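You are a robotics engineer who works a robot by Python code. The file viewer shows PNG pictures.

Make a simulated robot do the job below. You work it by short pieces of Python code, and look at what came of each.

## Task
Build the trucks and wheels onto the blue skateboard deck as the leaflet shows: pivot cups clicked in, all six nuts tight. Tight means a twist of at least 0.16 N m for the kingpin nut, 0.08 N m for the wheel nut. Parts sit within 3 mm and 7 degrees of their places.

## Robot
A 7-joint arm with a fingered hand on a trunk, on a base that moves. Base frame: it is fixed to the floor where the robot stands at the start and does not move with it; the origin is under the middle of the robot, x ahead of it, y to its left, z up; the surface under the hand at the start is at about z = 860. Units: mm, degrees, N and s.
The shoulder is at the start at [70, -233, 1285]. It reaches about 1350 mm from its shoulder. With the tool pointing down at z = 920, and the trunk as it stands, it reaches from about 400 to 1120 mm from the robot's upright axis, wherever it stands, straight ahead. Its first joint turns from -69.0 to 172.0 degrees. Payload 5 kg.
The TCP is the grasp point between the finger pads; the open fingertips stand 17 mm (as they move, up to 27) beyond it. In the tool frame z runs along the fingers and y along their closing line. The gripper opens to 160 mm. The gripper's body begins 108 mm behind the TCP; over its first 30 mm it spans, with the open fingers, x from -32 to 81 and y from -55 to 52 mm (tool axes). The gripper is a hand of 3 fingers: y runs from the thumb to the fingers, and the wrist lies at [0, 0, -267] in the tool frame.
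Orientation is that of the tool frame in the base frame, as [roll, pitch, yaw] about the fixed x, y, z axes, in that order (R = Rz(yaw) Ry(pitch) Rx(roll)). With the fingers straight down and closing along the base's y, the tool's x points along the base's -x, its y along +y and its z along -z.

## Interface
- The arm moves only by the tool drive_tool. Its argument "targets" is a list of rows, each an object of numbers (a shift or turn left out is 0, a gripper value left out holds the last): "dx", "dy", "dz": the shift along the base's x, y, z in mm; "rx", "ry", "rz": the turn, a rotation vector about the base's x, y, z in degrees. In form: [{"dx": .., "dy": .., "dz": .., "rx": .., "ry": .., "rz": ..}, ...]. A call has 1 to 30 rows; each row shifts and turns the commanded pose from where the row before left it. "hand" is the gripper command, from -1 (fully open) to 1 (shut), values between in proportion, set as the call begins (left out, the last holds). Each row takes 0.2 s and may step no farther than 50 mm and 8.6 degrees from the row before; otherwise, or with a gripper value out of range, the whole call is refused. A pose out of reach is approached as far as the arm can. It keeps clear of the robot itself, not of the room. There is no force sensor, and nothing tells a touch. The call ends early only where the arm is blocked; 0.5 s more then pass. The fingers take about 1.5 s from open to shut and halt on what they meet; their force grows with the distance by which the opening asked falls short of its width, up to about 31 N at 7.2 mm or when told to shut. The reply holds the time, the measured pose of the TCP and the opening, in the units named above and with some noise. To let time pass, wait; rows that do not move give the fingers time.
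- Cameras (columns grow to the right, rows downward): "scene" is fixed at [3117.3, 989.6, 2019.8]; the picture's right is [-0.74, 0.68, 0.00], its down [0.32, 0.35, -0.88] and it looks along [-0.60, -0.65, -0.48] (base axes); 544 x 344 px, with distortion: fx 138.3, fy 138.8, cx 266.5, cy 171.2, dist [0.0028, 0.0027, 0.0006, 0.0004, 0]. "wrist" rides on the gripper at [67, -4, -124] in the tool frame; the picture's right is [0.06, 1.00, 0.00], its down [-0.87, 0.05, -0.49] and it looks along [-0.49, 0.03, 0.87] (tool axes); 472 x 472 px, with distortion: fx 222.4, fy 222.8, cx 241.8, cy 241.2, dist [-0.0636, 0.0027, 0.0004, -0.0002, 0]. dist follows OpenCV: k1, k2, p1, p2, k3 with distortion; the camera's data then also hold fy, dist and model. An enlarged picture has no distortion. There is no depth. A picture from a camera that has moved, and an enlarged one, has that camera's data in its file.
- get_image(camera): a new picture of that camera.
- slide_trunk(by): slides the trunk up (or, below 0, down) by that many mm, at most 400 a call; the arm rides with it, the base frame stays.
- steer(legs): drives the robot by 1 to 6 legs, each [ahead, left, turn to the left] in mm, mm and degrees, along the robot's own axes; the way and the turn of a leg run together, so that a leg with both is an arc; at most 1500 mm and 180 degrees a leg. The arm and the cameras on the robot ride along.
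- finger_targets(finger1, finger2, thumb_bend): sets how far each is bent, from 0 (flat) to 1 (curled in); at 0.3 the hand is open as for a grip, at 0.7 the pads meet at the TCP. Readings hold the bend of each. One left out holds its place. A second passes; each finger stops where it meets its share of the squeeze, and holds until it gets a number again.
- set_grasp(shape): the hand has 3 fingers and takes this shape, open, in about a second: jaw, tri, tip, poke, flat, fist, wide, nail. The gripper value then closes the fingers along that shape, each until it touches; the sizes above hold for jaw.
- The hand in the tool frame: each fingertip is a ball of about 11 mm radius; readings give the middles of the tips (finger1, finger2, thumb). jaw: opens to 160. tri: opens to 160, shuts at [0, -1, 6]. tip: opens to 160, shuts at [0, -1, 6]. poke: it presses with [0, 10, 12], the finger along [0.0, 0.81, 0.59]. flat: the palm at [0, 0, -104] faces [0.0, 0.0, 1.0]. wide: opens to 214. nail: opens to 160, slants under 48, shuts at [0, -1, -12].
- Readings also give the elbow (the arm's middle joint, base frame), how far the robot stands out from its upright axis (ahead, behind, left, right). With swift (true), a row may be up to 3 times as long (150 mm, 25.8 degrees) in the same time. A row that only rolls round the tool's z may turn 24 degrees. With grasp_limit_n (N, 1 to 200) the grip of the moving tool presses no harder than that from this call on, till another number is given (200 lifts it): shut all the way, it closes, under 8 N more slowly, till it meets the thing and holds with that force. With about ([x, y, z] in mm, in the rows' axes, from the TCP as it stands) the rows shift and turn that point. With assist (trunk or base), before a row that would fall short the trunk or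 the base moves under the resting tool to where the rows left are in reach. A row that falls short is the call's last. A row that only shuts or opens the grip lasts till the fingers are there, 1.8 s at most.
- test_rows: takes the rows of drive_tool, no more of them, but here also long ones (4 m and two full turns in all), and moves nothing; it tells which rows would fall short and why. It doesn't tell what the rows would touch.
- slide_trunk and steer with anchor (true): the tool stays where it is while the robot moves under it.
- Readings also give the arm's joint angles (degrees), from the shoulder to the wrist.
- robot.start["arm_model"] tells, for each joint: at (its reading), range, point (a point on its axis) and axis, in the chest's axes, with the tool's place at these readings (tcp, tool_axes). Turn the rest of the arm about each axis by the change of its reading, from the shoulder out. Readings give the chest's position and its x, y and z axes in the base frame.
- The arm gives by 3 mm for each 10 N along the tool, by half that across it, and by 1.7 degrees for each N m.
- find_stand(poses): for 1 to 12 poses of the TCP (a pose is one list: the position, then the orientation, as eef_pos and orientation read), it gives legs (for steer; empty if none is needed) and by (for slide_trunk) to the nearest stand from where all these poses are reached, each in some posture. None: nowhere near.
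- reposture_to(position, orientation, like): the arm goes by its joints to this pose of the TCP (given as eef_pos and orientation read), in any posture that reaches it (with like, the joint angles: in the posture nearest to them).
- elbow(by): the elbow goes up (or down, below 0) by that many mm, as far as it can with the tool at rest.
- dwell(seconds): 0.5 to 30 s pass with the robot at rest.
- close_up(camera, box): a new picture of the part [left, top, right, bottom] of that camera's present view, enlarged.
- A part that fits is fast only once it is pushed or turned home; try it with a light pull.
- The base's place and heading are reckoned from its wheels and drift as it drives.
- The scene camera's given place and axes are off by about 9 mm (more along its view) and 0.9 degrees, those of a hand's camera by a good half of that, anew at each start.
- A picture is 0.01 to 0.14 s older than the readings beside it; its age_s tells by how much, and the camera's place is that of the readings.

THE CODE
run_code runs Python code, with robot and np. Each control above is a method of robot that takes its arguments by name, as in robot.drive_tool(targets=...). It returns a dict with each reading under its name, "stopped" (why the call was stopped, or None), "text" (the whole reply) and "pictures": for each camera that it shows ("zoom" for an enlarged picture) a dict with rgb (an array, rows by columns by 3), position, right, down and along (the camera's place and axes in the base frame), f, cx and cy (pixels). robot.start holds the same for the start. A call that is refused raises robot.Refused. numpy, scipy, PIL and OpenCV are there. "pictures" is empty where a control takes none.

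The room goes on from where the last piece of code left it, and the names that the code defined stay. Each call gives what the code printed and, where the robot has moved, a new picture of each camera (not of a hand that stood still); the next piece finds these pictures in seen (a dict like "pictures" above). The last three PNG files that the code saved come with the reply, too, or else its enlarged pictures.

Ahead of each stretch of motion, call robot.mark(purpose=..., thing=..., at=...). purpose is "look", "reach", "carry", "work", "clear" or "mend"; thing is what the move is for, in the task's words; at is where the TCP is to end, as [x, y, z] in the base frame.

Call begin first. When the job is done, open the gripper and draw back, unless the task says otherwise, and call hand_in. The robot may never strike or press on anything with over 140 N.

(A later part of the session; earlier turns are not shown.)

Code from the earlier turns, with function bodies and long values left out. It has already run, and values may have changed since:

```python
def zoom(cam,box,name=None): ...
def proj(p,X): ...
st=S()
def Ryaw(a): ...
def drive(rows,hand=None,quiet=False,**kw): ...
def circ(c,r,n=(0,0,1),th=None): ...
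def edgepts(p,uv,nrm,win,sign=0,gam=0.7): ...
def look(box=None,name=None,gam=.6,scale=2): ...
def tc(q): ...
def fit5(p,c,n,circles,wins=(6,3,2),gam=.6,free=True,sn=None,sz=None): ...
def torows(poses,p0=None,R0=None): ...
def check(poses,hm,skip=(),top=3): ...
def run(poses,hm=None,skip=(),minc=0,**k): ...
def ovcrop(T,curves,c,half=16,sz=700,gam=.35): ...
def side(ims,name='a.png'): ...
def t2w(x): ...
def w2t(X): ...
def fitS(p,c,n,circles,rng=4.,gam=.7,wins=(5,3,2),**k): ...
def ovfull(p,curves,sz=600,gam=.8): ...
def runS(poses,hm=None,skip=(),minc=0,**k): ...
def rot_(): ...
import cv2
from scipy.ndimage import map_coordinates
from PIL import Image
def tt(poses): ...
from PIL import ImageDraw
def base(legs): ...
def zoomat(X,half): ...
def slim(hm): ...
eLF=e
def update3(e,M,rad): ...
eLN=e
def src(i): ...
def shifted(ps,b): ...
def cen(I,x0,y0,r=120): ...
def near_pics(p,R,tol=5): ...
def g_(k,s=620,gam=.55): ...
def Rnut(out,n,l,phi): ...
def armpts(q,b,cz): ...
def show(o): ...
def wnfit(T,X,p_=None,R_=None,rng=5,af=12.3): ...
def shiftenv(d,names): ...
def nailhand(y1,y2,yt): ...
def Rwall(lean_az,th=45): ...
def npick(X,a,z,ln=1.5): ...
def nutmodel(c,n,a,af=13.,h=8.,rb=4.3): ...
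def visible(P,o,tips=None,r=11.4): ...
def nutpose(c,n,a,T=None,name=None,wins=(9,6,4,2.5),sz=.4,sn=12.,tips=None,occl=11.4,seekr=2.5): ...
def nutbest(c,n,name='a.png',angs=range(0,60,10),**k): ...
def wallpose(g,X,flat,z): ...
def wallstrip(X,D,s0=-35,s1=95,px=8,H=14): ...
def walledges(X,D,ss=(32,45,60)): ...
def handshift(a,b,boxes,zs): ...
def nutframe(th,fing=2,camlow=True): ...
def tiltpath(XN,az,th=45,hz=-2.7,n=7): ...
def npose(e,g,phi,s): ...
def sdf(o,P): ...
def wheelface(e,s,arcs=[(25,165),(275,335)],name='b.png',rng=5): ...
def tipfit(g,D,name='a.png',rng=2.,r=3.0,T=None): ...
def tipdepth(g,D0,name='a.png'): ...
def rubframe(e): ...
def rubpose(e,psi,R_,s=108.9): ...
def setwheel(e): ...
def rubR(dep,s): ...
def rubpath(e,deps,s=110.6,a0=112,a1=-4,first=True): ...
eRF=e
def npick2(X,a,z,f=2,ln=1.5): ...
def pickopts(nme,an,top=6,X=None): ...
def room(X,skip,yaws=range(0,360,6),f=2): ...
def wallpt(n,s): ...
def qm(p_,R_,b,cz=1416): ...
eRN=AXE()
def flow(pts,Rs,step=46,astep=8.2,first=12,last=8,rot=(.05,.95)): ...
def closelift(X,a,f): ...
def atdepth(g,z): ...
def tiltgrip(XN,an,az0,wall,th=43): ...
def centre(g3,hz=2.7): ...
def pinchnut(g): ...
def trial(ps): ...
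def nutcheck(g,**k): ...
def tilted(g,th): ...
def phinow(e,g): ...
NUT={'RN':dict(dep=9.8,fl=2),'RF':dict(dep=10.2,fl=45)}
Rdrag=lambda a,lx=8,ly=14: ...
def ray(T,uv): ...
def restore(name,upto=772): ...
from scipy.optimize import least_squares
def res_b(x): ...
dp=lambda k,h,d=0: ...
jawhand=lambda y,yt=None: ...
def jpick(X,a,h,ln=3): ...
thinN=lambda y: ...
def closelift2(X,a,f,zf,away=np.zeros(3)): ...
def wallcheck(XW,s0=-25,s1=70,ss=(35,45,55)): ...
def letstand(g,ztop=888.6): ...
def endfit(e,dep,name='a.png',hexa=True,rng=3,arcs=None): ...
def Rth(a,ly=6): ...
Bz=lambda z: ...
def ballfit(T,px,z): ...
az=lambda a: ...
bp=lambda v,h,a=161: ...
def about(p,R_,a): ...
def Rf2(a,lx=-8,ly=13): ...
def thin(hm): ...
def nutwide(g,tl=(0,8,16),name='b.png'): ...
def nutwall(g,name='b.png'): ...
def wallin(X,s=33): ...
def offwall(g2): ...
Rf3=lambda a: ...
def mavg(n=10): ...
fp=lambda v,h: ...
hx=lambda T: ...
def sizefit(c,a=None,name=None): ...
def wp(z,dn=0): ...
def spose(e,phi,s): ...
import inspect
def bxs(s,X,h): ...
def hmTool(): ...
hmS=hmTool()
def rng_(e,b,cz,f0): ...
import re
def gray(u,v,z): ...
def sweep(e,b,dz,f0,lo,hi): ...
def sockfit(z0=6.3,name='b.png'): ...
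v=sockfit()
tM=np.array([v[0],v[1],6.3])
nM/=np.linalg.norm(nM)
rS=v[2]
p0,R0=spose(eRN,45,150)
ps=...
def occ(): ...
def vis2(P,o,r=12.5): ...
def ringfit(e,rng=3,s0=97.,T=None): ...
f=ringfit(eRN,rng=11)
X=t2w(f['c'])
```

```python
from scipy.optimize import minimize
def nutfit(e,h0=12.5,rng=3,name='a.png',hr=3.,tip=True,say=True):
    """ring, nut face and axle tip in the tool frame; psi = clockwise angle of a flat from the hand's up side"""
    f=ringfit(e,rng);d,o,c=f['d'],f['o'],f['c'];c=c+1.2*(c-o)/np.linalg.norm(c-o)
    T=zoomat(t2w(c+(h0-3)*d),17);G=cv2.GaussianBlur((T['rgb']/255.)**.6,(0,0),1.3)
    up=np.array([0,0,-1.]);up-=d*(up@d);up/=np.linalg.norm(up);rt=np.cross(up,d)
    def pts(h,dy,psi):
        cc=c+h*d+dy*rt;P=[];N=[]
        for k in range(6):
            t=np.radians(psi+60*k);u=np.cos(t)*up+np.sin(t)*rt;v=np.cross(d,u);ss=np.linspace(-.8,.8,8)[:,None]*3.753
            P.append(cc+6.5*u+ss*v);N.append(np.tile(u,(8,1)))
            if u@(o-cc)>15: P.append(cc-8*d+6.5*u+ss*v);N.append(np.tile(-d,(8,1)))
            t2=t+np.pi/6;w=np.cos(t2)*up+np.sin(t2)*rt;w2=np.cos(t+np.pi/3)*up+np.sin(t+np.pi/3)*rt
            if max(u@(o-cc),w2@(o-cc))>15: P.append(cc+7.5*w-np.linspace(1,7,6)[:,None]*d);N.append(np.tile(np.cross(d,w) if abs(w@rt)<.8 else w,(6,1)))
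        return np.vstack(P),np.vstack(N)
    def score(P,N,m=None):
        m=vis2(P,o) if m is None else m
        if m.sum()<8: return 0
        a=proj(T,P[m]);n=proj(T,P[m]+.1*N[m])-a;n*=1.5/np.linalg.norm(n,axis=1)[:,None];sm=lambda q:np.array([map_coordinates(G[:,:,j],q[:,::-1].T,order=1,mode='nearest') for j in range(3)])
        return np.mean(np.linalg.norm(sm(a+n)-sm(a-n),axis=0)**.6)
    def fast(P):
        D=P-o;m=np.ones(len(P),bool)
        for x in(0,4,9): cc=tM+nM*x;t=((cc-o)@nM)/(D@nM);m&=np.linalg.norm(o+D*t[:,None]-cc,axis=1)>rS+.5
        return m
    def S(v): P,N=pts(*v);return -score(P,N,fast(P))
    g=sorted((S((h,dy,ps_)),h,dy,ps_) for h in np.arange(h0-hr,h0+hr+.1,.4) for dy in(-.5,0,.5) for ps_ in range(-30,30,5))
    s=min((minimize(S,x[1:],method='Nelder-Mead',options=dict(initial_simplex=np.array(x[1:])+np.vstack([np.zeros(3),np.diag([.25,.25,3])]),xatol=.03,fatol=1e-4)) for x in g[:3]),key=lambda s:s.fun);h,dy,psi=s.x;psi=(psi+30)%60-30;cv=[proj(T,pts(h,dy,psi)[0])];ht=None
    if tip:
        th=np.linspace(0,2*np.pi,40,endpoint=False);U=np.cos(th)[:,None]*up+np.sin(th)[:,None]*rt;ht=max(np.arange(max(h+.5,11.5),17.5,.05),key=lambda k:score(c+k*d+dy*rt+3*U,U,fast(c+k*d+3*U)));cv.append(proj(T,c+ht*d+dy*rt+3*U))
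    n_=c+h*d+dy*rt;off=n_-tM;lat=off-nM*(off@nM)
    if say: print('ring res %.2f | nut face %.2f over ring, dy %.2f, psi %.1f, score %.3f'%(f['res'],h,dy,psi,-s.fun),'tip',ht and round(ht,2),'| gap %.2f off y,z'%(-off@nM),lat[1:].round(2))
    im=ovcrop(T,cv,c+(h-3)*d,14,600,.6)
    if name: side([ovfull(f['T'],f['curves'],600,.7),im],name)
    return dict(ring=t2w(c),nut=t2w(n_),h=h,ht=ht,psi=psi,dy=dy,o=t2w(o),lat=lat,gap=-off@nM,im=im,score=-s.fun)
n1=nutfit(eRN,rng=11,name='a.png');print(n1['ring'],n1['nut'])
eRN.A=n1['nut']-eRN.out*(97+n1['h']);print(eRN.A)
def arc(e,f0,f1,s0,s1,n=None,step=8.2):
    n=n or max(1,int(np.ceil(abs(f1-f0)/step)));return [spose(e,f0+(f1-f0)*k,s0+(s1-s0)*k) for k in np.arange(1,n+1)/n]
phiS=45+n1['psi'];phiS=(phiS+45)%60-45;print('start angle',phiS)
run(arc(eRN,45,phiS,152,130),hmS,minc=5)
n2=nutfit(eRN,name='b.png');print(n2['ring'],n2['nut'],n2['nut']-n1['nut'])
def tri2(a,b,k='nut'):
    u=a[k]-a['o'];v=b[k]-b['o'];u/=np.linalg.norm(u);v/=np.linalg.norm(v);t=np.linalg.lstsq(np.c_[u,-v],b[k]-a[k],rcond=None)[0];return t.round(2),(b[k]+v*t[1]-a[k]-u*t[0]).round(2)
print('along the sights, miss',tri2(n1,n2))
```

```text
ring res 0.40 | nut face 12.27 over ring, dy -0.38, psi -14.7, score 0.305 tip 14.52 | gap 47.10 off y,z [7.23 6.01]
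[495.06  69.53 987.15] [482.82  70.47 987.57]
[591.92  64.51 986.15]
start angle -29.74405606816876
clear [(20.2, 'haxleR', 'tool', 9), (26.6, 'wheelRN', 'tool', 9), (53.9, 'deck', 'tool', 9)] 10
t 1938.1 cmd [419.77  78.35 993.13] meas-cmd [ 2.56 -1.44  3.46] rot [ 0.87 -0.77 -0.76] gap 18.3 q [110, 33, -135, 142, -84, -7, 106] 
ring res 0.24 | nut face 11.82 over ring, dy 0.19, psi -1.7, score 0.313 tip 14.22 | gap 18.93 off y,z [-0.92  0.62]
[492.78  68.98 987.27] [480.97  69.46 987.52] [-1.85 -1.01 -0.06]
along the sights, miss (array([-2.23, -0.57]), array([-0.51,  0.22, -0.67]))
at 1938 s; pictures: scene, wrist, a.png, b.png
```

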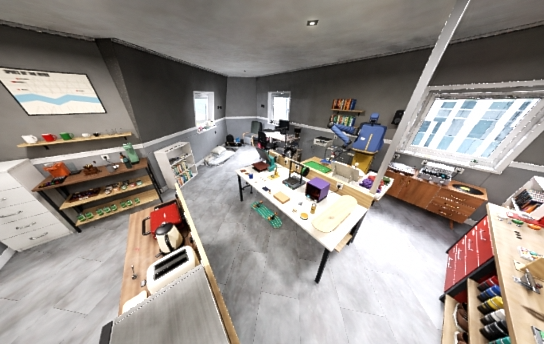

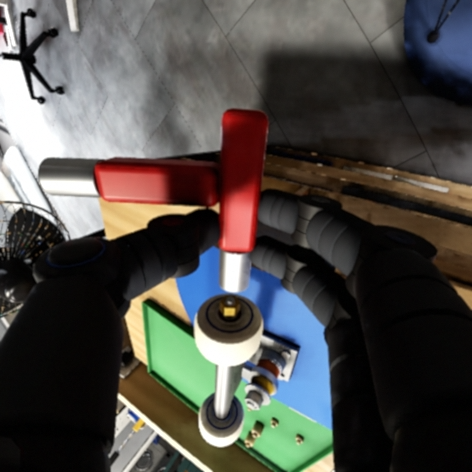

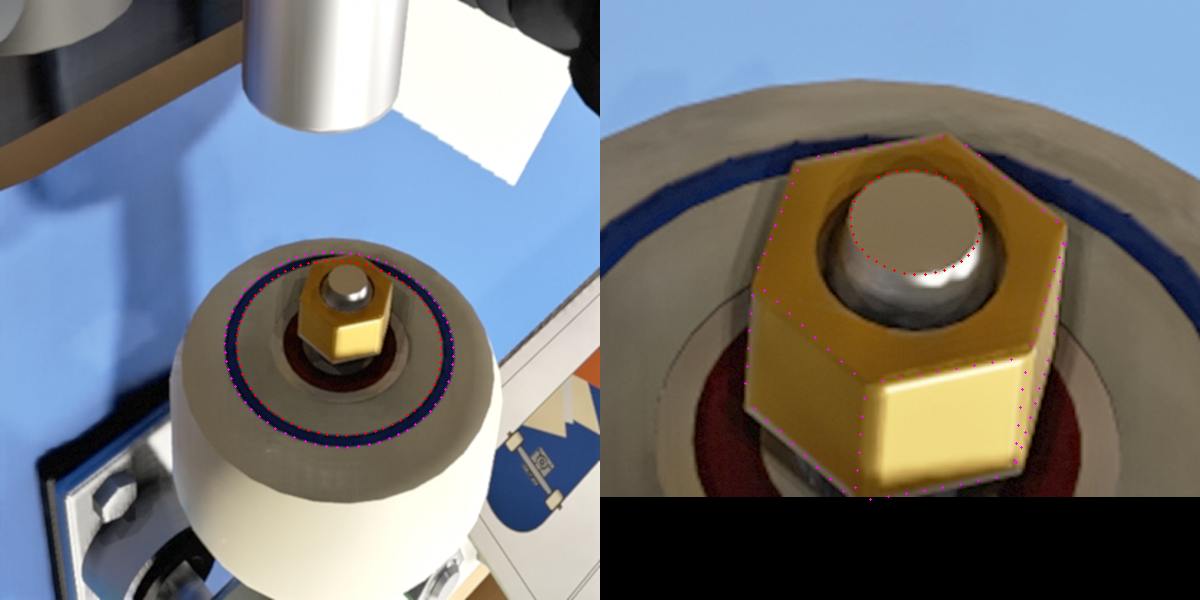

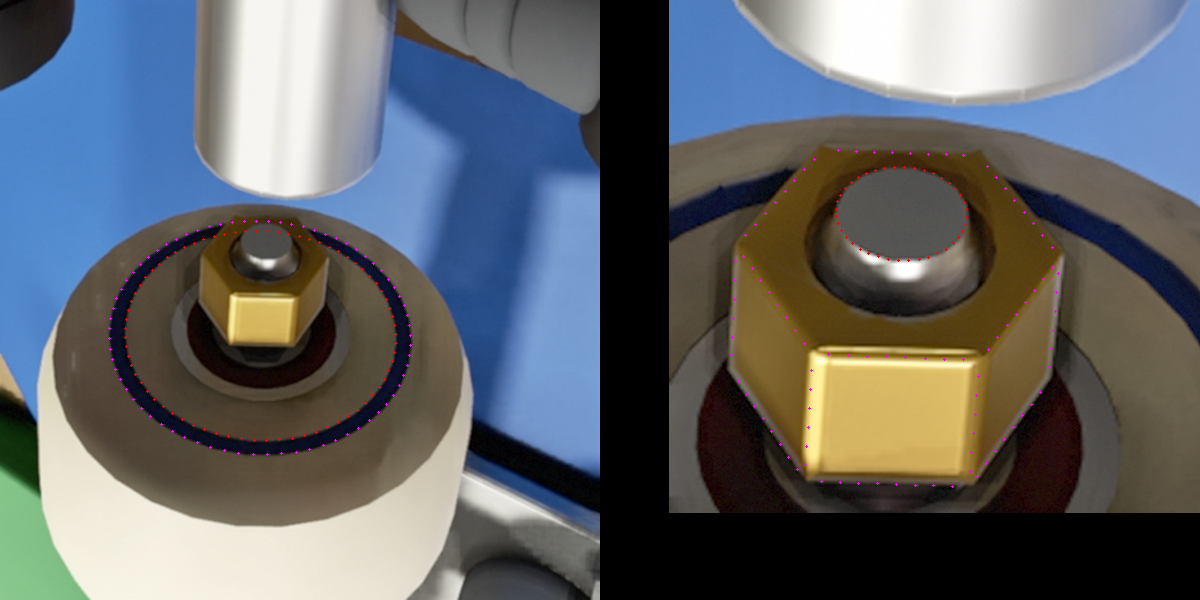

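```python
robot.mark(purpose='work',thing='right near wheel nut',at=[float(x) for x in spose(eRN,-30,104)[0]])
r0=rot_();r=robot.slide_trunk(by=100,anchor=True);st.last=r;look();print(r['stopped'],np.round(r['joint angles']),st.m-st.p,r0,rot_())
n2=nutfit(eRN,name='a.png',rng=5);eRN.A=n2['nut']-eRN.out*(97+n2['h']);sN=97+n2['h'];phiS=phiS+n2['psi']*.8
def go(poses,**k):
    r=drive(torows(poses),quiet=True,**k);look();return r
def rim():
    """the socket's mouth as it now lies in the hand"""
    import io,contextlib
    with contextlib.redirect_stdout(io.StringIO()): v=sockfit(name=None)
    return np.array([v[0],v[1],6.3]),v[2]
def track(e):
    """ring against the socket: axial distance (taking the two as level), sideways offset, and height offset by size"""
    f=ringfit(e,2.5);o,c=f['o'],f['c'];v=(c-o)/np.linalg.norm(c-o);m,_=rim();X=o+v*(6.3-o[2])/v[2];u=(m-X)@nM;cs=c+1.2*v
    return dict(u=u,y=(X-m+nM*u)[1],z=cs[2]-6.3,m=m,f=f,res=f['res'])
def feed(e,phi,ss,tol=1.3):
    ref=None;ims=[]
    for s in ss:
        go([spose(e,phi,s)]);t=track(e);lag=t['u']-(s-97);ref=lag if ref is None else ref
        print('s %.1f  seen %.2f lag %.2f  y %.2f z %.2f res %.2f mouth'%(s,t['u']+97,lag-ref,t['y'],t['z'],t['res']),(t['m']-tM).round(2))
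        if lag-ref>tol: print('blocked');break
    return t,lag-ref<=tol
go(arc(eRN,phiS,phiS,sN+19,sN+8,n=2))
t,ok=feed(eRN,phiS,[sN+5,sN+2,sN+.5,sN-1,sN-2.3,sN-3.7,sN-5.2]);print(sN,phiS,ok)
ovfull(t['f']['T'],t['f']['curves'],900,.7).save('b.png')
```

```text
None [ 100.   31. -139.  135.  -81.  -16.  106.] [ 2.39 -1.46  3.18] [ 0.87 -0.77 -0.76] [ 0.86 -0.78 -0.76]
ring res 0.25 | nut face 11.82 over ring, dy 0.20, psi -1.6, score 0.315 tip 14.22 | gap 19.41 off y,z [-0.84 -0.15]
s 113.8  seen 113.46 lag 0.00  y -0.12 z 1.09 res 0.28 mouth [0.24 0.67 0.  ]
s 110.8  seen 111.05 lag 0.59  y 0.07 z 0.49 res 0.27 mouth [0.23 0.67 0.  ]
s 109.3  seen 109.68 lag 0.72  y 0.28 z 0.96 res 0.29 mouth [0.28 0.67 0.  ]
s 107.8  seen 108.04 lag 0.58  y -0.09 z 0.84 res 0.29 mouth [0.39 0.58 0.  ]
s 106.5  seen 106.92 lag 0.76  y 0.04 z 1.05 res 0.27 mouth [0.44 0.59 0.  ]
s 105.1  seen 104.47 lag -0.29  y 0.32 z 1.00 res 0.30 mouth [0.4  0.76 0.  ]
s 103.6  seen 104.06 lag 0.80  y 0.14 z 0.89 res 0.31 mouth [0.46 0.64 0.  ]
108.82312391212719 -31.00375574173453 True
at 1945 s; pictures: scene, wrist, a.png, b.png
```

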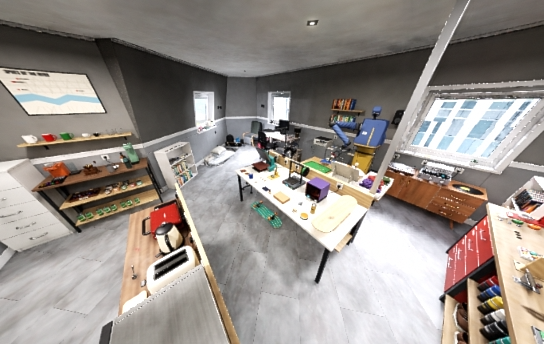

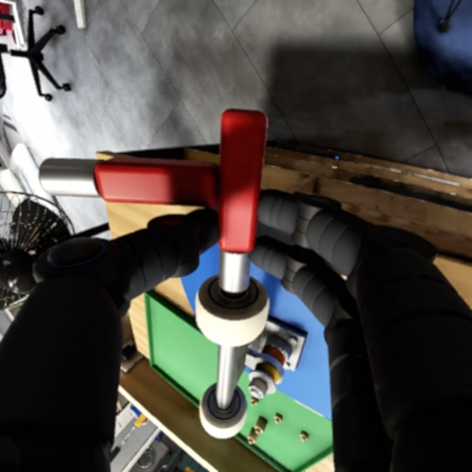

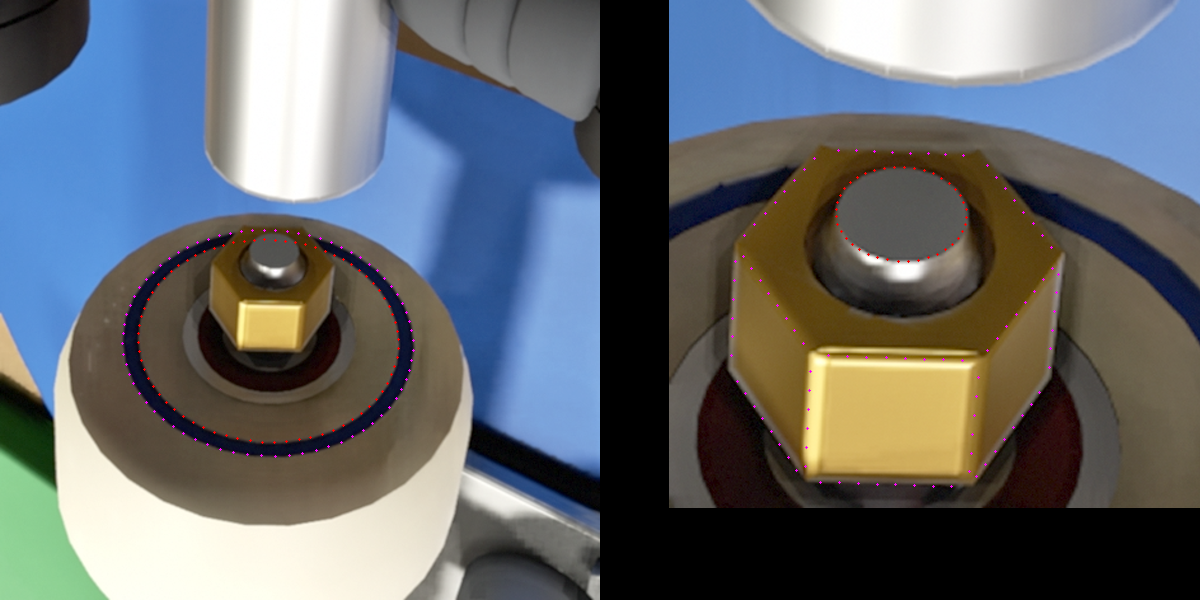

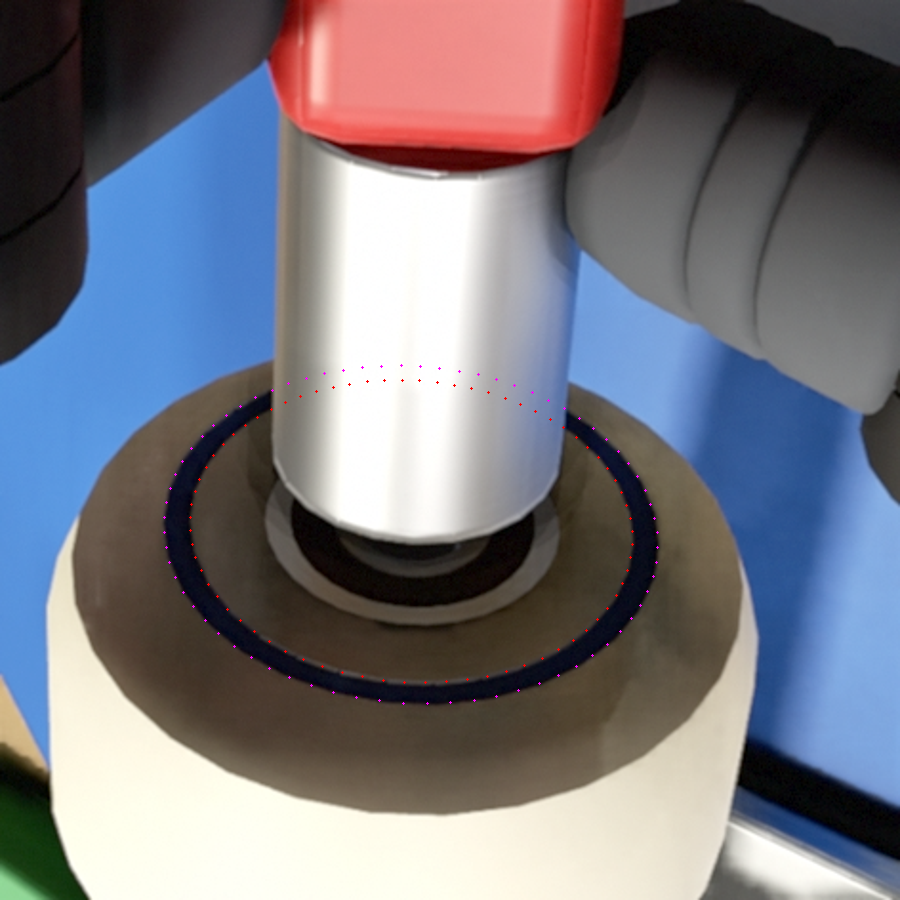

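```python
dm=t['m']-tM;eRN.A=eRN.A+st.R.apply(dm);tM=t['m'].copy()
def rep(tag,t): print(tag,'seen s %.2f y %.2f z %.2f res %.2f mouth'%(t['u']+97,t['y'],t['z'],t['res']),(t['m']-tM).round(2),'meas-cmd',(st.m-st.p).round(1),rot_(),np.round(st.last['joint angles']).astype(int).tolist())
F=[phiS,0,31,62,92];sE=sN-5.2;print(tt(arc(eRN,phiS,92,sE,sE,step=6)))
for a,b in zip(F[:-1],F[1:]):
    go(arc(eRN,a,b,sE,sE-.1,step=6));sE-=.1;t=track(eRN);rep('fwd %d'%b,t)
ims=[ovfull(t['f']['T'],t['f']['curves'],600,.7)]
sO=sN+2.5;go(arc(eRN,92,92,sE,sO,n=2));t=track(eRN);rep('out 92',t);n=nutfit(eRN,h0=11.5,hr=1.5,tip=False,name=None);ims.append(n['im'])
F=[92,62,31,0,-35]
for a,b in zip(F[:-1],F[1:]):
    go(arc(eRN,a,b,sO,sO));t=track(eRN);rep('back %d'%b,t)
side(ims,'a.png');n=nutfit(eRN,h0=11.5,hr=1.5,tip=False,name='b.png')
```

```text
every row is in reach
fingertips at the last pose, as now bent (base frame): [[432.0, 69.0, 1009.0], [462.0, 68.0, 1008.0], [446.0, 69.0, 971.0]]
fwd 0 seen s 103.56 y -0.12 z 1.50 res 0.50 mouth [ 0.65 -0.12  0.  ] meas-cmd [ 3.1 -2.8  4.3] [ 0.63 -0.58 -0.67] [103, 63, -132, 134, -63, -16, 68]
fwd 31 seen s 103.16 y 0.27 z 0.58 res 0.43 mouth [-0.11 -0.37  0.  ] meas-cmd [ 2.1 -3.9  3.7] [ 0.79 -0.   -0.91] [93, 84, -124, 126, -44, 7, 40]
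fwd 62 seen s 103.92 y -1.19 z 5.56 res 0.49 mouth [ 0.1  -0.07  0.  ] meas-cmd [ 1.7 -4.4  3.9] [ 0.73  0.5  -0.67] [82, 85, -126, 113, -20, 40, 32]
fwd 92 seen s 104.68 y -1.02 z 4.62 res 0.36 mouth [0.1  0.21 0.  ] meas-cmd [ 1.3 -2.2  2.3] [ 0.49  0.79 -0.28] [52, 76, -113, 98, 26, 68, 54]
out 92 seen s 113.89 y -1.12 z 3.43 res 0.36 mouth [ 0.42 -0.06  0.  ] meas-cmd [ 1.7 -1.7  3.5] [ 0.65  0.91 -0.41] [51, 77, -113, 98, 26, 68, 53]
ring res 0.41 | nut face 12.79 over ring, dy -0.86, psi -7.3, score 0.230 tip None | gap 6.96 off y,z [-0.29  3.44]
back 62 seen s 111.68 y -0.64 z 0.74 res 0.59 mouth [0.13 0.03 0.  ] meas-cmd [ 2.  -2.9  3.6] [ 0.74  0.59 -0.66] [69, 86, -112, 113, -22, 40, 31]
back 31 seen s 111.22 y -0.22 z 0.99 res 0.47 mouth [0.22 0.09 0.  ] meas-cmd [ 2.6 -4.9  3.4] [ 0.86  0.51 -1.08] [76, 85, -105, 126, -47, 7, 40]
back 0 seen s 112.21 y 0.25 z 0.68 res 0.33 mouth [0.45 0.12 0.  ] meas-cmd [ 1.6 -2.5  3.8] [ 1.05 -0.21 -0.97] [83, 68, -106, 134, -74, -18, 68]
back -35 seen s 112.01 y -0.47 z 0.89 res 0.35 mouth [0.88 0.34 0.  ] meas-cmd [ 1.2 -2.2  4.5] [ 0.65 -0.86 -0.56] [99, 26, -139, 132, -84, -14, 108]
ring res 0.33 | nut face 12.35 over ring, dy 0.29, psi 1.7, score 0.310 tip None | gap 2.60 off y,z [-0.41  0.88]
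at 1958 s; pictures: scene, wrist, a.png, b.png
```

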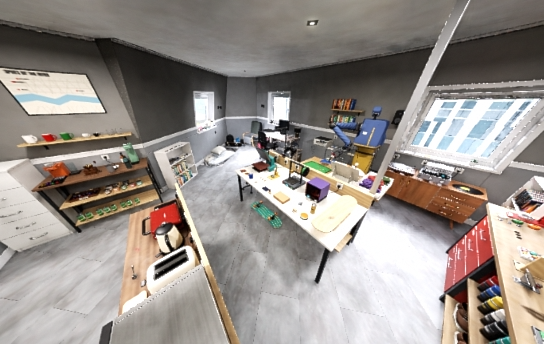

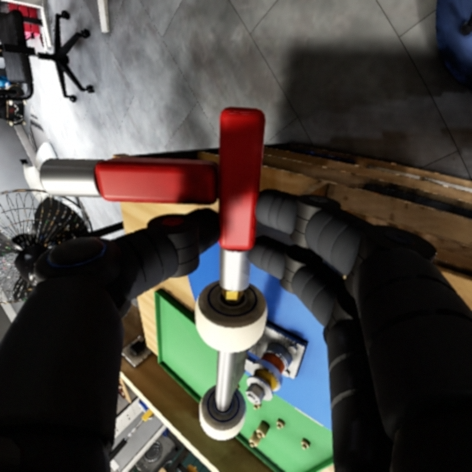

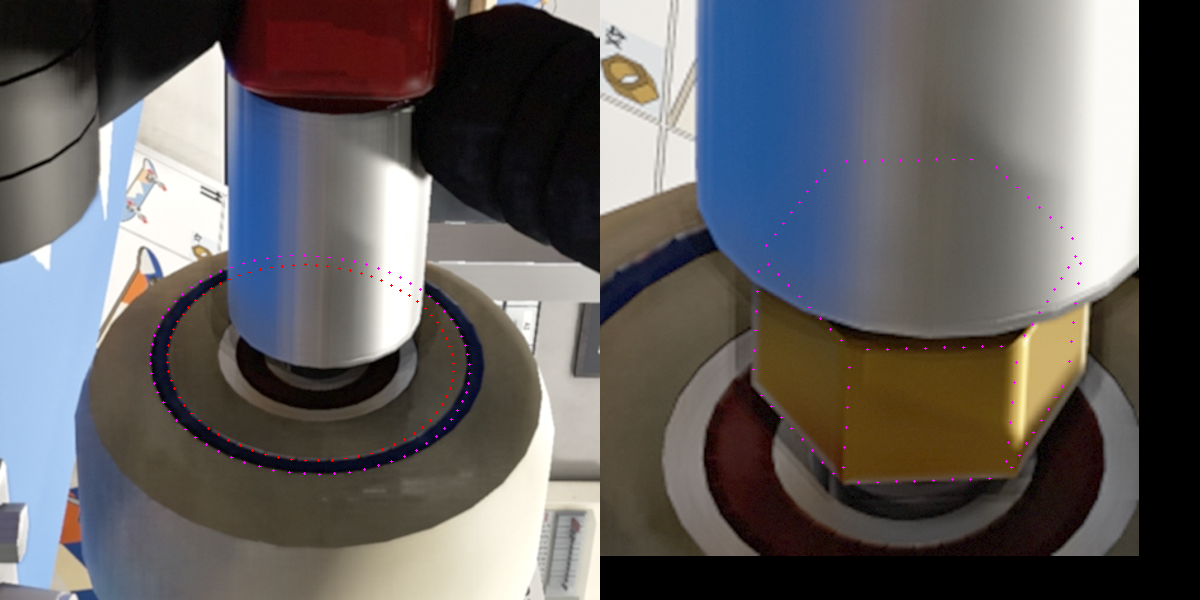

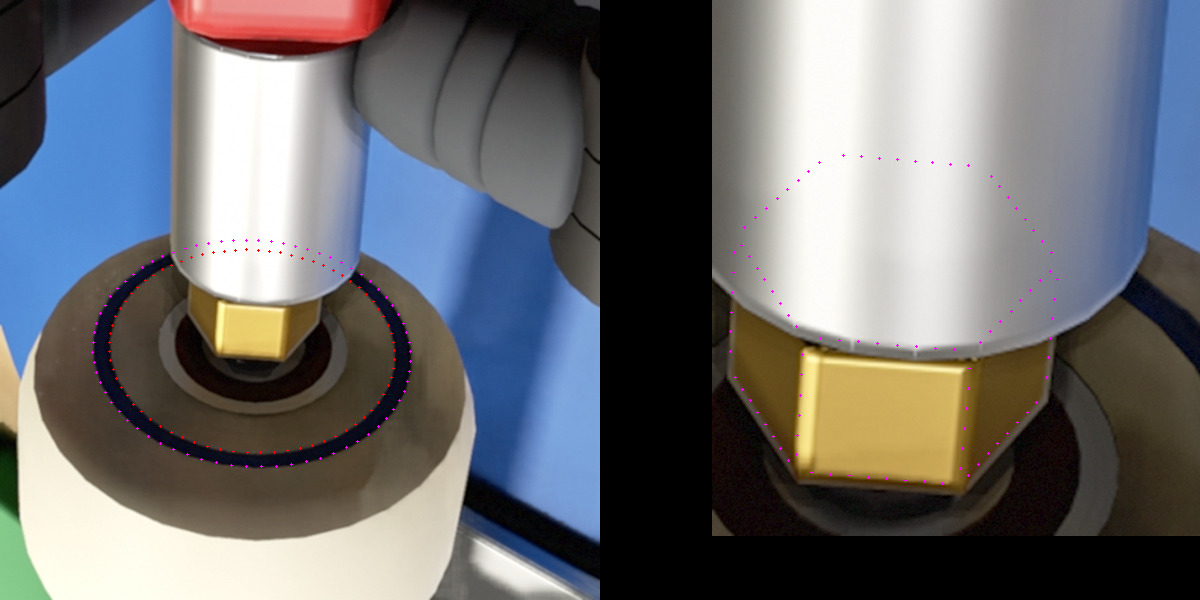

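```python
import io,contextlib
def quiet(fn,*a,**k):
    with contextlib.redirect_stdout(io.StringIO()): return fn(*a,**k)
src_=inspect.getsource(nutfit).replace('axis=1)>rS+.5','axis=1)>rS+1.2');exec(src_)
class J: pass
def job(e,name,f0,f1,h):
    j=J();j.e=e;j.name=name;j.f0=f0;j.f1=f1;j.h=h;j.phi=f0;j.n=0;j.ims=[];j.b=7.;j.du=0.;return j
def ready(j,fix=True):
    """socket just off the nut: measure, and set the model right"""
    global tM
    e=j.e;s=(t2w(tM)-e.A)@e.out;t=track(e);m=t['m'];dx=m[0]-tM[0];tM=np.array([m[0],tM[1]+.5*(m[1]-tM[1]),6.3]);s+=dx
    n=quiet(nutfit,e,h0=j.h,hr=.9,tip=False,name=None);j.ims.append(n['im']);j.du=t['u']+97-s;j.t=t;j.nf=n
    print('%s #%d h %.2f (thought %.2f) psi %.1f sc %.2f | du %.2f y %.2f z %.2f res %.2f | mouth'%(j.name,j.n,n['h'],j.h,n['psi'],n['score'],j.du,t['y'],t['z'],t['res']),m[:2].round(2),'gap',st.last['finger_gap'],np.round(st.last['joint angles']).astype(int).tolist())
    if fix:
        if abs(t['y'])>.45: e.A=e.A+st.R.apply([0,.7*np.clip(t['y'],-1.5,1.5),0])
        ez=t['z']-.9
        if abs(ez)>.8 and t['res']<.4: dz=.6*np.clip(ez,-1.5,1.5);e.A=e.A+st.R.apply([0,0,dz]);j.du-=dz*.83
        if abs(j.du)>.9: e.A=e.A-e.out*.6*np.clip(j.du,-2,2);j.du*=.4
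        if abs(n['h']-j.h)<.7: j.h+=.5*(n['h']-j.h)
        if abs(n['psi'])>3.5 and n['score']>.2: j.phi+=np.clip(n['psi'],-12,12)
    return n
def engage(j):
    e=j.e;sN=97+j.h;go([spose(e,j.phi,sN+1),spose(e,j.phi,sN-.8),spose(e,j.phi,sN-2.3)]);t=track(e);j.t=t;deep=sN-97-t['u']
    if deep<.9: print('  not in? depth %.2f y %.2f z %.2f'%(deep,t['y'],t['z']),(t['m']-tM).round(2))
    return deep>=.9
def stroke(j,pitch=1.15):
    e=j.e;sN=97+j.h;dh=pitch*(j.f1-j.b-j.phi)/360;sE=max(sN-5.,98.6+dh)
    P=[spose(e,j.phi+2,sE+1),spose(e,j.phi+6,sE)]+arc(e,j.phi+6,j.f1,sE,sE-dh,step=6.)
    P+=[P[-1],spose(e,j.f1-1,sE+2.5),spose(e,j.f1-3,sN-dh+2.5)];r=go(P);assert not r['stopped']
    j.h-=dh;j.n+=1;j.phi=j.f0;r=go(arc(e,j.f1-3,j.f0,97+j.h+2.7,97+j.h+2.7));assert not r['stopped']
def cycles(j,n,hmin=9.):
    for k in range(n):
        if j.h<hmin: print('near the seat');return True
        if not engage(j): return False
        stroke(j);ready(j)
    return True
def sheet(ims,name='a.png',sz=400):
    ims=ims[-6:];S=Image.new('RGB',(sz*min(3,len(ims)),sz*((len(ims)+2)//3)))
    for i,im in enumerate(ims): S.paste(im.resize((sz,sz)),(sz*(i%3),sz*(i//3)))
    S.save(name)
jRN=job(eRN,'RN',-34,92,11.5);jRN.phi=-35;jRN.n=1;ready(jRN);print(cycles(jRN,3));sheet(jRN.ims);print(st.last['clock'])
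```

```text
RN #1 h 12.35 (thought 11.50) psi 1.8 sc 0.31 | du -0.19 y -0.47 z 0.90 res 0.34 | mouth [-41.37  -0.87] gap 17.7 [99, 26, -139, 132, -84, -14, 108]
RN #2 h 12.26 (thought 11.12) psi -1.6 sc 0.33 | du -1.77 y 2.12 z 1.29 res 0.52 | mouth [-42.52  -1.97] gap 16.8 [99, 28, -139, 132, -84, -14, 108]
  not in? depth 0.84 y 0.82 z 0.11 [-0.76 -0.49  0.  ]
False
1969.3
at 1969 s; pictures: scene, wrist, a.png
```

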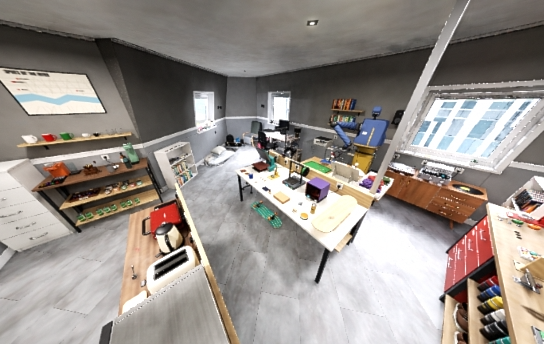

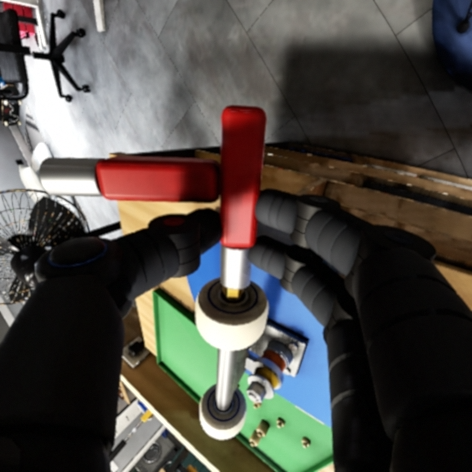

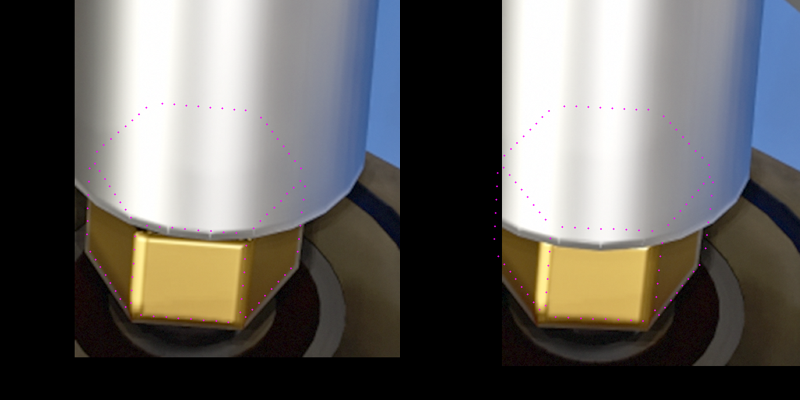

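```python
for p_,R_,r in st.log[-26:]: print(r['clock'],r['finger_gap'],r.get('fingertips'),round(float(((p_+R_.apply(tM))-eRN.A)@eRN.out),1))
T=zoomat(t2w([-20,-1,5]),55)
def tview(T,z=-4.5,c=(-10,-10),half=60,px=8,gam=.6):
    g=np.arange(-half,half,1/px);U,V=np.meshgrid(g,g);P=np.c_[c[0]-V.ravel(),c[1]+U.ravel(),np.full(U.size,z)];uv=proj(T,P).astype(np.float32).reshape(len(g),len(g),2);I=cv2.remap(T['rgb'],uv[...,0],uv[...,1],cv2.INTER_CUBIC)
    im=Image.fromarray((255*(I/255.)**gam).astype(np.uint8));d=ImageDraw.Draw(im)
    for k in range(-half,half+1,10):
        x=(k+half)*px;d.line([(x,0),(x,8)],fill=(255,255,0));d.text((x+2,8),str(k+c[1]),fill=(255,255,0));d.line([(0,x),(8,x)],fill=(255,255,0));d.text((10,x-5),str(c[0]-k),fill=(255,255,0))
    return im
tview(T,c=(-20,0),half=50,px=9).save('a.png')
T2=tc(zoom('wrist',[20,80,300,360]));tview(T2,c=(10,-40),half=80,px=6).save('b.png')
```

```text
1926.9 18.9 [[15.2, 18.7, 5.0], [-15.7, 17.1, 6.3], [0.2, -20.6, 4.1]] -314.6
1928.9 18.8 [[15.2, 18.7, 5.0], [-15.7, 17.1, 6.3], [0.2, -20.6, 4.1]] -313.8
1930.9 18.8 [[15.2, 18.7, 5.0], [-15.7, 17.1, 6.3], [0.2, -20.6, 4.1]] -298.7
1934.7 18.5 [[15.2, 18.7, 5.0], [-15.7, 17.1, 6.3], [-0.2, -20.0, 4.0]] 153.3
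1938.1 18.3 [[15.2, 18.7, 5.0], [-15.7, 17.1, 6.3], [-0.2, -20.0, 4.0]] 126.9
1941.6 18.3 [[15.2, 18.7, 5.0], [-15.7, 17.1, 6.3], [-0.2, -20.0, 4.0]] 115.5
1942.1 18.3 [[15.2, 18.7, 5.0], [-15.7, 17.1, 6.3], [-0.2, -20.0, 4.0]] 112.5
1942.7 18.3 [[15.2, 18.7, 5.0], [-15.7, 17.1, 6.3], [-0.2, -20.0, 4.0]] 109.5
1943.2 18.3 [[15.2, 18.7, 5.0], [-15.7, 17.1, 6.3], [-0.2, -20.0, 4.0]] 108.0
1943.8 18.3 [[15.2, 18.7, 5.0], [-15.7, 17.1, 6.3], [-0.2, -20.0, 4.0]] 106.5
1944.3 18.3 [[15.2, 18.7, 5.0], [-15.7, 17.1, 6.3], [-0.2, -20.0, 4.0]] 105.2
1944.8 18.3 [[15.2, 18.7, 5.0], [-15.7, 17.1, 6.3], [-0.2, -20.0, 4.0]] 103.8
1945.4 18.5 [[15.0, 17.4, 4.3], [-15.7, 17.1, 6.3], [0.3, -20.8, 3.7]] 102.3
1947.1 18.6 [[15.0, 17.4, 4.3], [-15.7, 17.1, 6.3], [-0.4, -20.9, 4.5]] 102.2
1948.6 18.5 [[15.0, 17.4, 4.3], [-14.7, 15.9, 6.4], [-0.4, -20.9, 4.5]] 102.1
1950.2 18.4 [[15.0, 17.4, 4.3], [-14.7, 15.9, 6.4], [-0.4, -20.9, 4.5]] 102.0
1951.6 18.4 [[15.0, 17.4, 4.3], [-14.7, 15.9, 6.4], [-0.4, -20.9, 4.5]] 101.9
1952.3 18.4 [[15.1, 16.6, 4.4], [-14.7, 15.9, 6.4], [-0.4, -20.9, 4.5]] 110.0
1953.5 18.4 [[14.7, 16.0, 3.8], [-14.7, 15.9, 6.4], [-0.4, -20.9, 4.5]] 110.0
1954.8 18.4 [[14.7, 16.0, 3.8], [-14.7, 15.9, 6.4], [-0.4, -20.9, 4.5]] 110.0
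1956.1 17.9 [[15.0, 16.9, 4.9], [-14.7, 15.9, 6.4], [-0.4, -20.9, 4.5]] 110.0
1957.6 17.7 [[15.0, 16.9, 4.9], [-14.7, 15.9, 6.4], [-0.4, -20.9, 4.5]] 110.0
1958.6 17.6 [[15.0, 16.9, 4.9], [-14.7, 15.9, 6.4], [-0.4, -20.9, 4.5]] 104.0
1964.4 17.3 [[15.0, 16.9, 4.9], [-14.7, 15.9, 6.4], [0.7, -20.1, 4.8]] 108.4
1968.3 16.8 [[15.0, 16.9, 4.9], [-14.7, 15.9, 6.4], [0.2, -20.3, 3.6]] 108.6
1969.3 16.8 [[15.0, 16.9, 4.9], [-14.7, 15.9, 6.4], [0.2, -20.3, 3.6]] 105.8
at 1969 s; pictures: a.png, b.png
```

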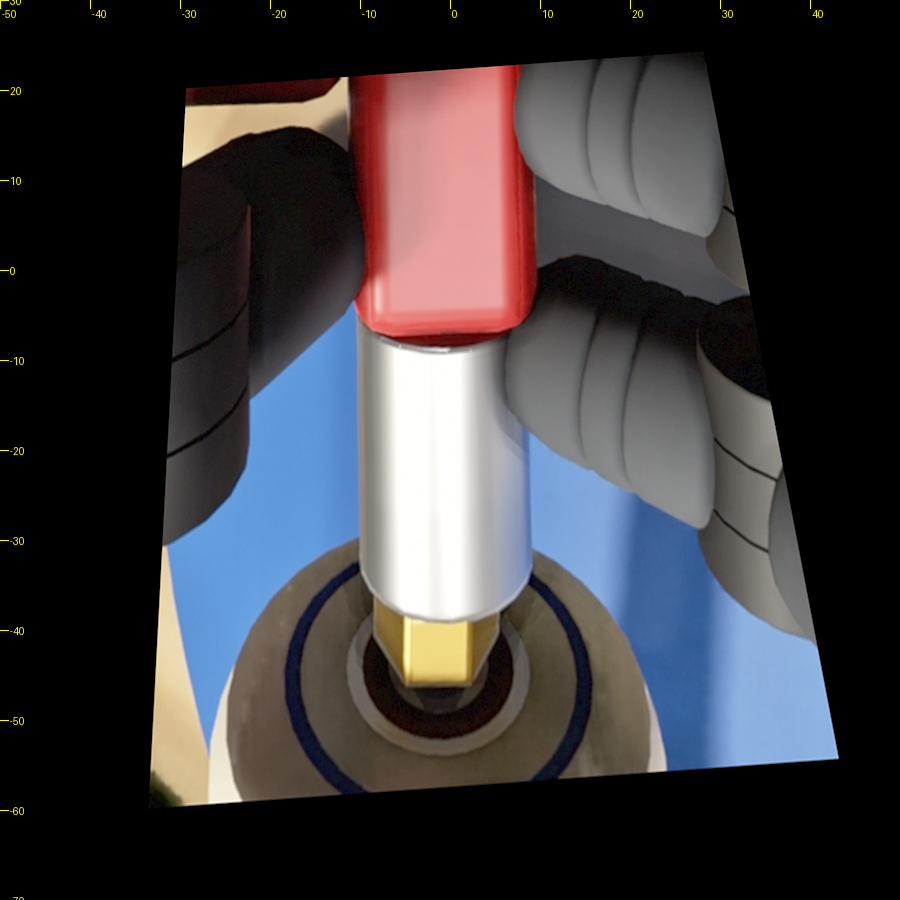

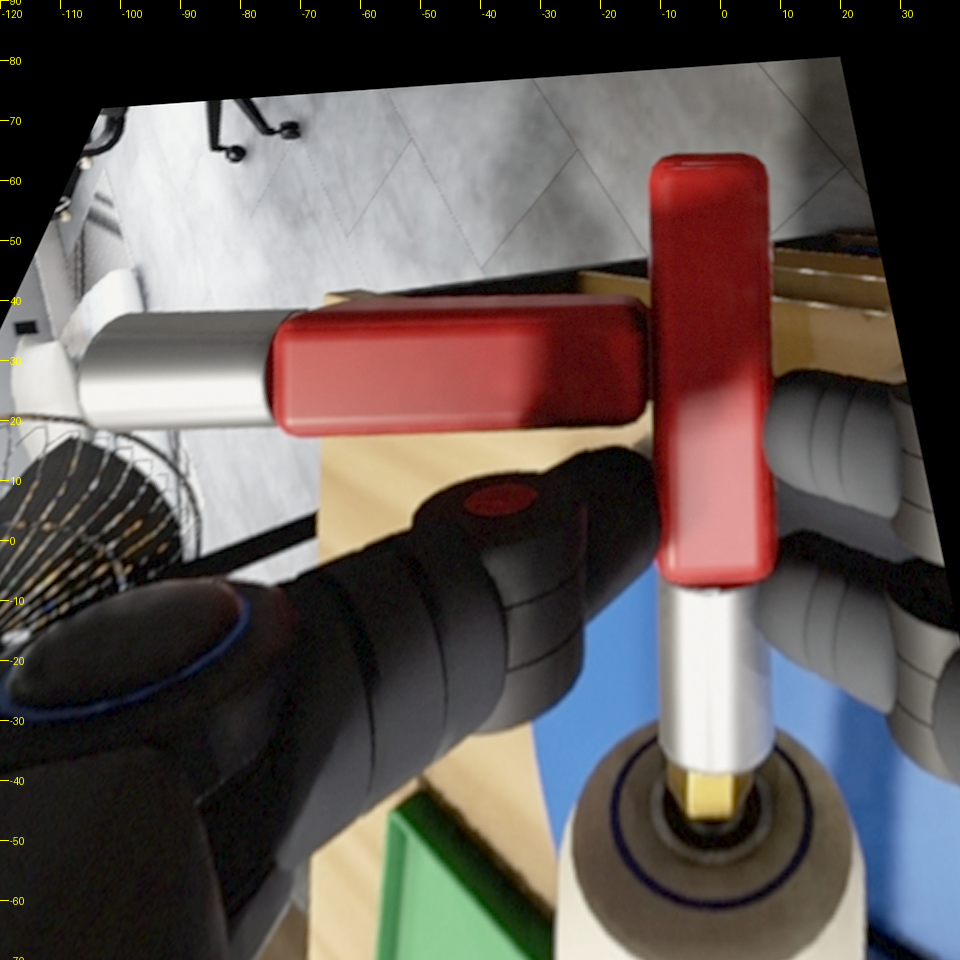

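```python
def toolfit(T,show=False):
    """red body of the T-tool on the plane of its top: butt x, red end x, stem edge x (near, far), stem end y, bar centre y at two places"""
    px=5;xs=np.arange(-25,80,1/px);ys=np.arange(-90,20,1/px);X,Y=np.meshgrid(xs,ys,indexing='ij');uv=proj(T,np.c_[X.ravel(),Y.ravel(),np.full(X.size,-4.5)]).astype(np.float32).reshape(*X.shape,2)
    I=cv2.remap(T['rgb'],uv[...,0],uv[...,1],cv2.INTER_LINEAR).astype(float);F=(I[...,0]-1.35*I[...,1]+.35*I[...,2]*0)/(I[...,0]+25);F=np.clip((I[...,0]-np.maximum(I[...,1],I[...,2])-1.5*np.abs(I[...,1]-I[...,2]))/(I[...,0]+15),0,.22)
    def edge(prof,ax,lo,hi,sg):
        g=np.gradient(cv2.GaussianBlur(prof[:,None],(0,0),2)[:,0])*sg;m=(ax>lo)&(ax<hi);i=np.argmax(np.where(m,g,-9));w=np.clip(g[i-5:i+6],0,None)**2;return float((ax[i-5:i+6]*w).sum()/(w.sum()+1e-12))
    colx=lambda a,b:F[:,(ys>a)&(ys<b)].mean(1);rowy=lambda a,b:F[(xs>a)&(xs<b)].mean(0)
    butt=edge(colx(-6,3),xs,55,78,-1);sn=edge(colx(-30,-18),xs,butt-52,butt-40,1);sf=edge(colx(-68,-56),xs,butt-53,butt-39,1);se=edge(rowy(butt-40,butt-30),ys,-85,-65,1)
    yb=(edge(rowy(butt-16,butt-6),ys,-17,-6,1),edge(rowy(butt-16,butt-6),ys,3,15,-1))
    return dict(butt=butt,sn=sn,sf=sf,se=se,y=(yb[0]+yb[1])/2,w=yb[1]-yb[0])
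for p_,R_,r in st.log[-26:]:
    if 'wrist' in r.get('pictures',{}):
        try: d=toolfit(tc(r['pictures']['wrist']));print(r['clock'],r['finger_gap'],{k:round(v,2) for k,v in d.items()})
        except Exception as ex: print('ERR',ex);break
```

```text
at 1969 s; pictures: none, as the robot has not moved
```

```python
from scipy.spatial import ConvexHull
def tfit(): return toolfit(tc(zoom('wrist',[70,80,290,300])))
def sockfit(guess,z0=6.3,name=None):
    T=zoomat(t2w([guess[0]+14,-1,3]),30);o=np.array(T['position']);G=cv2.GaussianBlur((T['rgb']/255.)**.6,(0,0),1.3)
    def model(x,y,r=rS):
        n=np.array([1,0,0.]);c=np.array([x,y,z0]);w=o-c;w-=n*(w@n);L=np.linalg.norm(w);w/=L;u=np.cross(n,w);al=np.arccos(r/L);P=[];Q=[]
        for sg in(-1,1):
            for k in np.linspace(1.5,15,12): r_=w*np.cos(al)+sg*u*np.sin(al);P.append(c+n*k+r*r_);Q.append(P[-1]+r_*.1)
        for t in np.radians(np.linspace(-70,70,24)): r_=w*np.cos(t)+u*np.sin(t);P.append(c+r*r_);Q.append(c+r*r_-n*.1)
        a=proj(T,np.array(P));N=proj(T,np.array(Q))-a;return a,N/np.linalg.norm(N,axis=1)[:,None]
    sm=lambda q:np.array([map_coordinates(G[:,:,j],q[:,::-1].T,order=1,mode='nearest') for j in range(3)])
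    def S(v,part=slice(None)):
        a,N=model(*v);a=a[part];N=N[part];return -np.mean(np.linalg.norm(sm(a+2*N)-sm(a-2*N),axis=0)**.6)
    y=min(np.arange(guess[1]-1.5,guess[1]+1.5,.1),key=lambda y:S((guess[0],y),slice(0,24)));x=min(np.arange(guess[0]-1.6,guess[0]+1.6,.1),key=lambda x:S((x,y),slice(24,None)))
    v=minimize(S,[x,y,rS],method='Nelder-Mead',options=dict(initial_simplex=np.array([x,y,rS])+np.vstack([np.zeros(3),np.eye(3)*.12]),xatol=.02,fatol=1e-4)).x
    if name: ovfull(T,[model(*v)[0]],600,.8).save(name)
    return v
TF=[]
def rim(name=None):
    d=tfit();v=sockfit([d['butt']-103.6,tM[1]],name=name);d.update(t=st.last['clock'],gap=st.last['finger_gap'],mx=v[0],my=v[1],r=v[2]);TF.append(d);return np.array([v[0],v[1],6.3]),v[2]
def ptf(d): print('   tool',' '.join('%s %.2f'%kv for kv in d.items()))
def nutfit(e,h0=12.5,rng=3,name='a.png',hr=3.,tip=True,say=True,f=None):
    """ring, nut and axle tip in the tool frame; psi = clockwise angle of a flat from the hand's up side"""
    f=f or ringfit(e,rng);d,o,c=f['d'],f['o'],f['c'];c=c+1.2*(c-o)/np.linalg.norm(c-o)
    T=zoomat(t2w(c+(h0-5)*d),22);I=T['rgb'].astype(float);Fm=cv2.GaussianBlur(np.clip((I[...,1]-I[...,2])/(I[...,1]+I[...,2]+12),.08,.3),(0,0),1.5);G=cv2.GaussianBlur((I/255.)**.6,(0,0),1.3)
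    up=np.array([0,0,-1.]);up-=d*(up@d);up/=np.linalg.norm(up);rt=np.cross(up,d)
    def free(P):
        D=P-o;m=np.ones(len(P),bool)
        for x in(0,4,9,15): cc=tM+nM*x;t=((cc-o)@nM)/(D@nM);m&=np.linalg.norm(o+D*t[:,None]-cc,axis=1)>rS+.6
        return m
    def pts(h,dy,psi):
        t=np.radians(psi+30+60*np.arange(6))[:,None];V=c+h*d+dy*rt+7.42*(np.cos(t)*up+np.sin(t)*rt);V=np.vstack([V,V-8*d]);uv=proj(T,V);i=ConvexHull(uv).vertices;k=np.linspace(.12,.88,8)[:,None];P=[];N=[];W=[]
        for a,b in zip(i,np.roll(i,-1)):
            tg=uv[b]-uv[a];L=np.linalg.norm(tg);P.append(V[a]+k*(V[b]-V[a]));N.append(np.tile([tg[1]/L,-tg[0]/L],(8,1)));W.append(np.full(8,L))
        return np.vstack(P),np.vstack(N),np.concatenate(W)
    def S(v):
        P,N,W=pts(*v);m=free(P)
        if m.sum()<10: return 0
        a=proj(T,P[m]);sm=lambda q:map_coordinates(Fm,q[:,::-1].T,order=1,mode='nearest');return -np.average(sm(a-2.5*N[m])-sm(a+2.5*N[m]),weights=W[m])
    g=sorted((S((h,dy,ps_)),h,dy,ps_) for h in np.arange(h0-hr,h0+hr+.1,.4) for dy in(-.5,0,.5) for ps_ in range(-30,30,6))
    s=min((minimize(S,x[1:],method='Nelder-Mead',options=dict(initial_simplex=np.array(x[1:])+np.vstack([np.zeros(3),np.diag([.25,.25,3])]),xatol=.03,fatol=1e-4)) for x in g[:2]),key=lambda s:s.fun);h,dy,psi=s.x;psi=(psi+30)%60-30;P=pts(h,dy,psi)[0];cv=[proj(T,P[free(P)])];ht=None
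    if tip:
        th=np.linspace(0,2*np.pi,40,endpoint=False);U=np.cos(th)[:,None]*up+np.sin(th)[:,None]*rt;sm=lambda P:np.array([map_coordinates(G[:,:,j],proj(T,P)[:,::-1].T,order=1,mode='nearest') for j in range(3)])
        ht=max(np.arange(max(h+.5,11.5),17.5,.05),key=lambda k:np.mean(np.linalg.norm(sm(c+k*d+dy*rt+3.12*U)-sm(c+k*d+dy*rt+2.88*U),axis=0)**.6));cv.append(proj(T,c+ht*d+dy*rt+3*U))
    n_=c+h*d+dy*rt;off=n_-tM;lat=off-nM*(off@nM)
    if say: print('ring res %.2f | nut face %.2f over ring, dy %.2f, psi %.1f, score %.3f'%(f['res'],h,dy,psi,-s.fun),'tip',ht and round(ht,2),'| gap %.2f off y,z'%(-off@nM),lat[1:].round(2))
    im=ovcrop(T,cv,c+(h-3)*d,14,600,.6)
    if name: side([ovfull(f['T'],f['curves'],600,.7),im],name)
    return dict(ring=t2w(c),nut=t2w(n_),h=h,ht=ht,psi=psi,dy=dy,o=t2w(o),lat=lat,gap=-off@nM,im=im,score=-s.fun)
def track(e):
    """ring against the socket: axial distance (taking the two as level), sideways offset, and height offset by size"""
    global tM
    m,_=rim();tM=np.array([m[0],tM[1]+.6*(m[1]-tM[1]),6.3]);f=ringfit(e,2.5);o,c=f['o'],f['c'];v=(c-o)/np.linalg.norm(c-o);X=o+v*(6.3-o[2])/v[2];u=(m-X)@nM;cs=c+1.2*v
    return dict(u=u,y=(X-m+nM*u)[1],z=cs[2]-6.3,m=m,f=f,res=f['res'])
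def ready(j,fix=True):
    """socket just off the nut: measure, and set the model right"""
    e=j.e;t=track(e);s=(t2w(tM)-e.A)@e.out
    n=nutfit(e,h0=j.h,hr=1.2,tip=False,name=None,say=False,f=t['f']);j.ims.append(n['im']);j.du=t['u']+97-s;j.t=t;j.nf=n;d=TF[-1]
    print('%s #%d h %.2f (thought %.2f) psi %.1f sc %.2f | du %.2f y %.2f z %.2f res %.2f | mouth'%(j.name,j.n,n['h'],j.h,n['psi'],n['score'],j.du,t['y'],t['z'],t['res']),t['m'][:2].round(2),'butt %.2f stem %.2f w %.2f'%(d['butt'],d['se'],d['w']),'gap',st.last['finger_gap'])
    if fix:
        ey=(w2t(e.A+e.out*s)-tM)[1];dy=t['y']-ey
        if abs(dy)>.4: e.A=e.A+st.R.apply([0,.7*np.clip(dy,-1.5,1.5),0])
        ez=t['z']-.9
        if abs(ez)>.8 and t['res']<.4: dz=.6*np.clip(ez,-1.5,1.5);e.A=e.A+st.R.apply([0,0,dz]);j.du-=dz*.83
        if abs(j.du)>.9: e.A=e.A-e.out*.6*np.clip(j.du,-2,2);j.du*=.4
        if abs(n['h']-j.h)<.8: j.h+=.5*(n['h']-j.h)
        if abs(n['psi'])>3.5 and n['score']>.05: j.phi+=np.clip(n['psi'],-12,12)
    return n
nM=np.array([1,0,0.]);tM[1]=-.8;m,_=rim('b.png');ptf(TF[-1]);tM=m
n=ready(jRN,fix=False);print('s now',(t2w(tM)-eRN.A)@eRN.out);side([ovfull(jRN.t['f']['T'],jRN.t['f']['curves'],600,.7),n['im']],'a.png')
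```

```text
tool butt 64.71 sn 18.96 sf 17.21 se -75.93 y -1.73 w 20.65 t 1969.30 gap 16.80 mx -39.72 my -0.41 r 10.45
RN #2 h 11.50 (thought 11.12) psi -1.4 sc 0.14 | du 2.20 y -0.85 z 0.11 res 0.31 | mouth [-39.71  -0.41] butt 64.71 stem -75.93 w 20.66 gap 16.8
s now 108.63461457649709
at 1969 s; pictures: b.png, a.png
```

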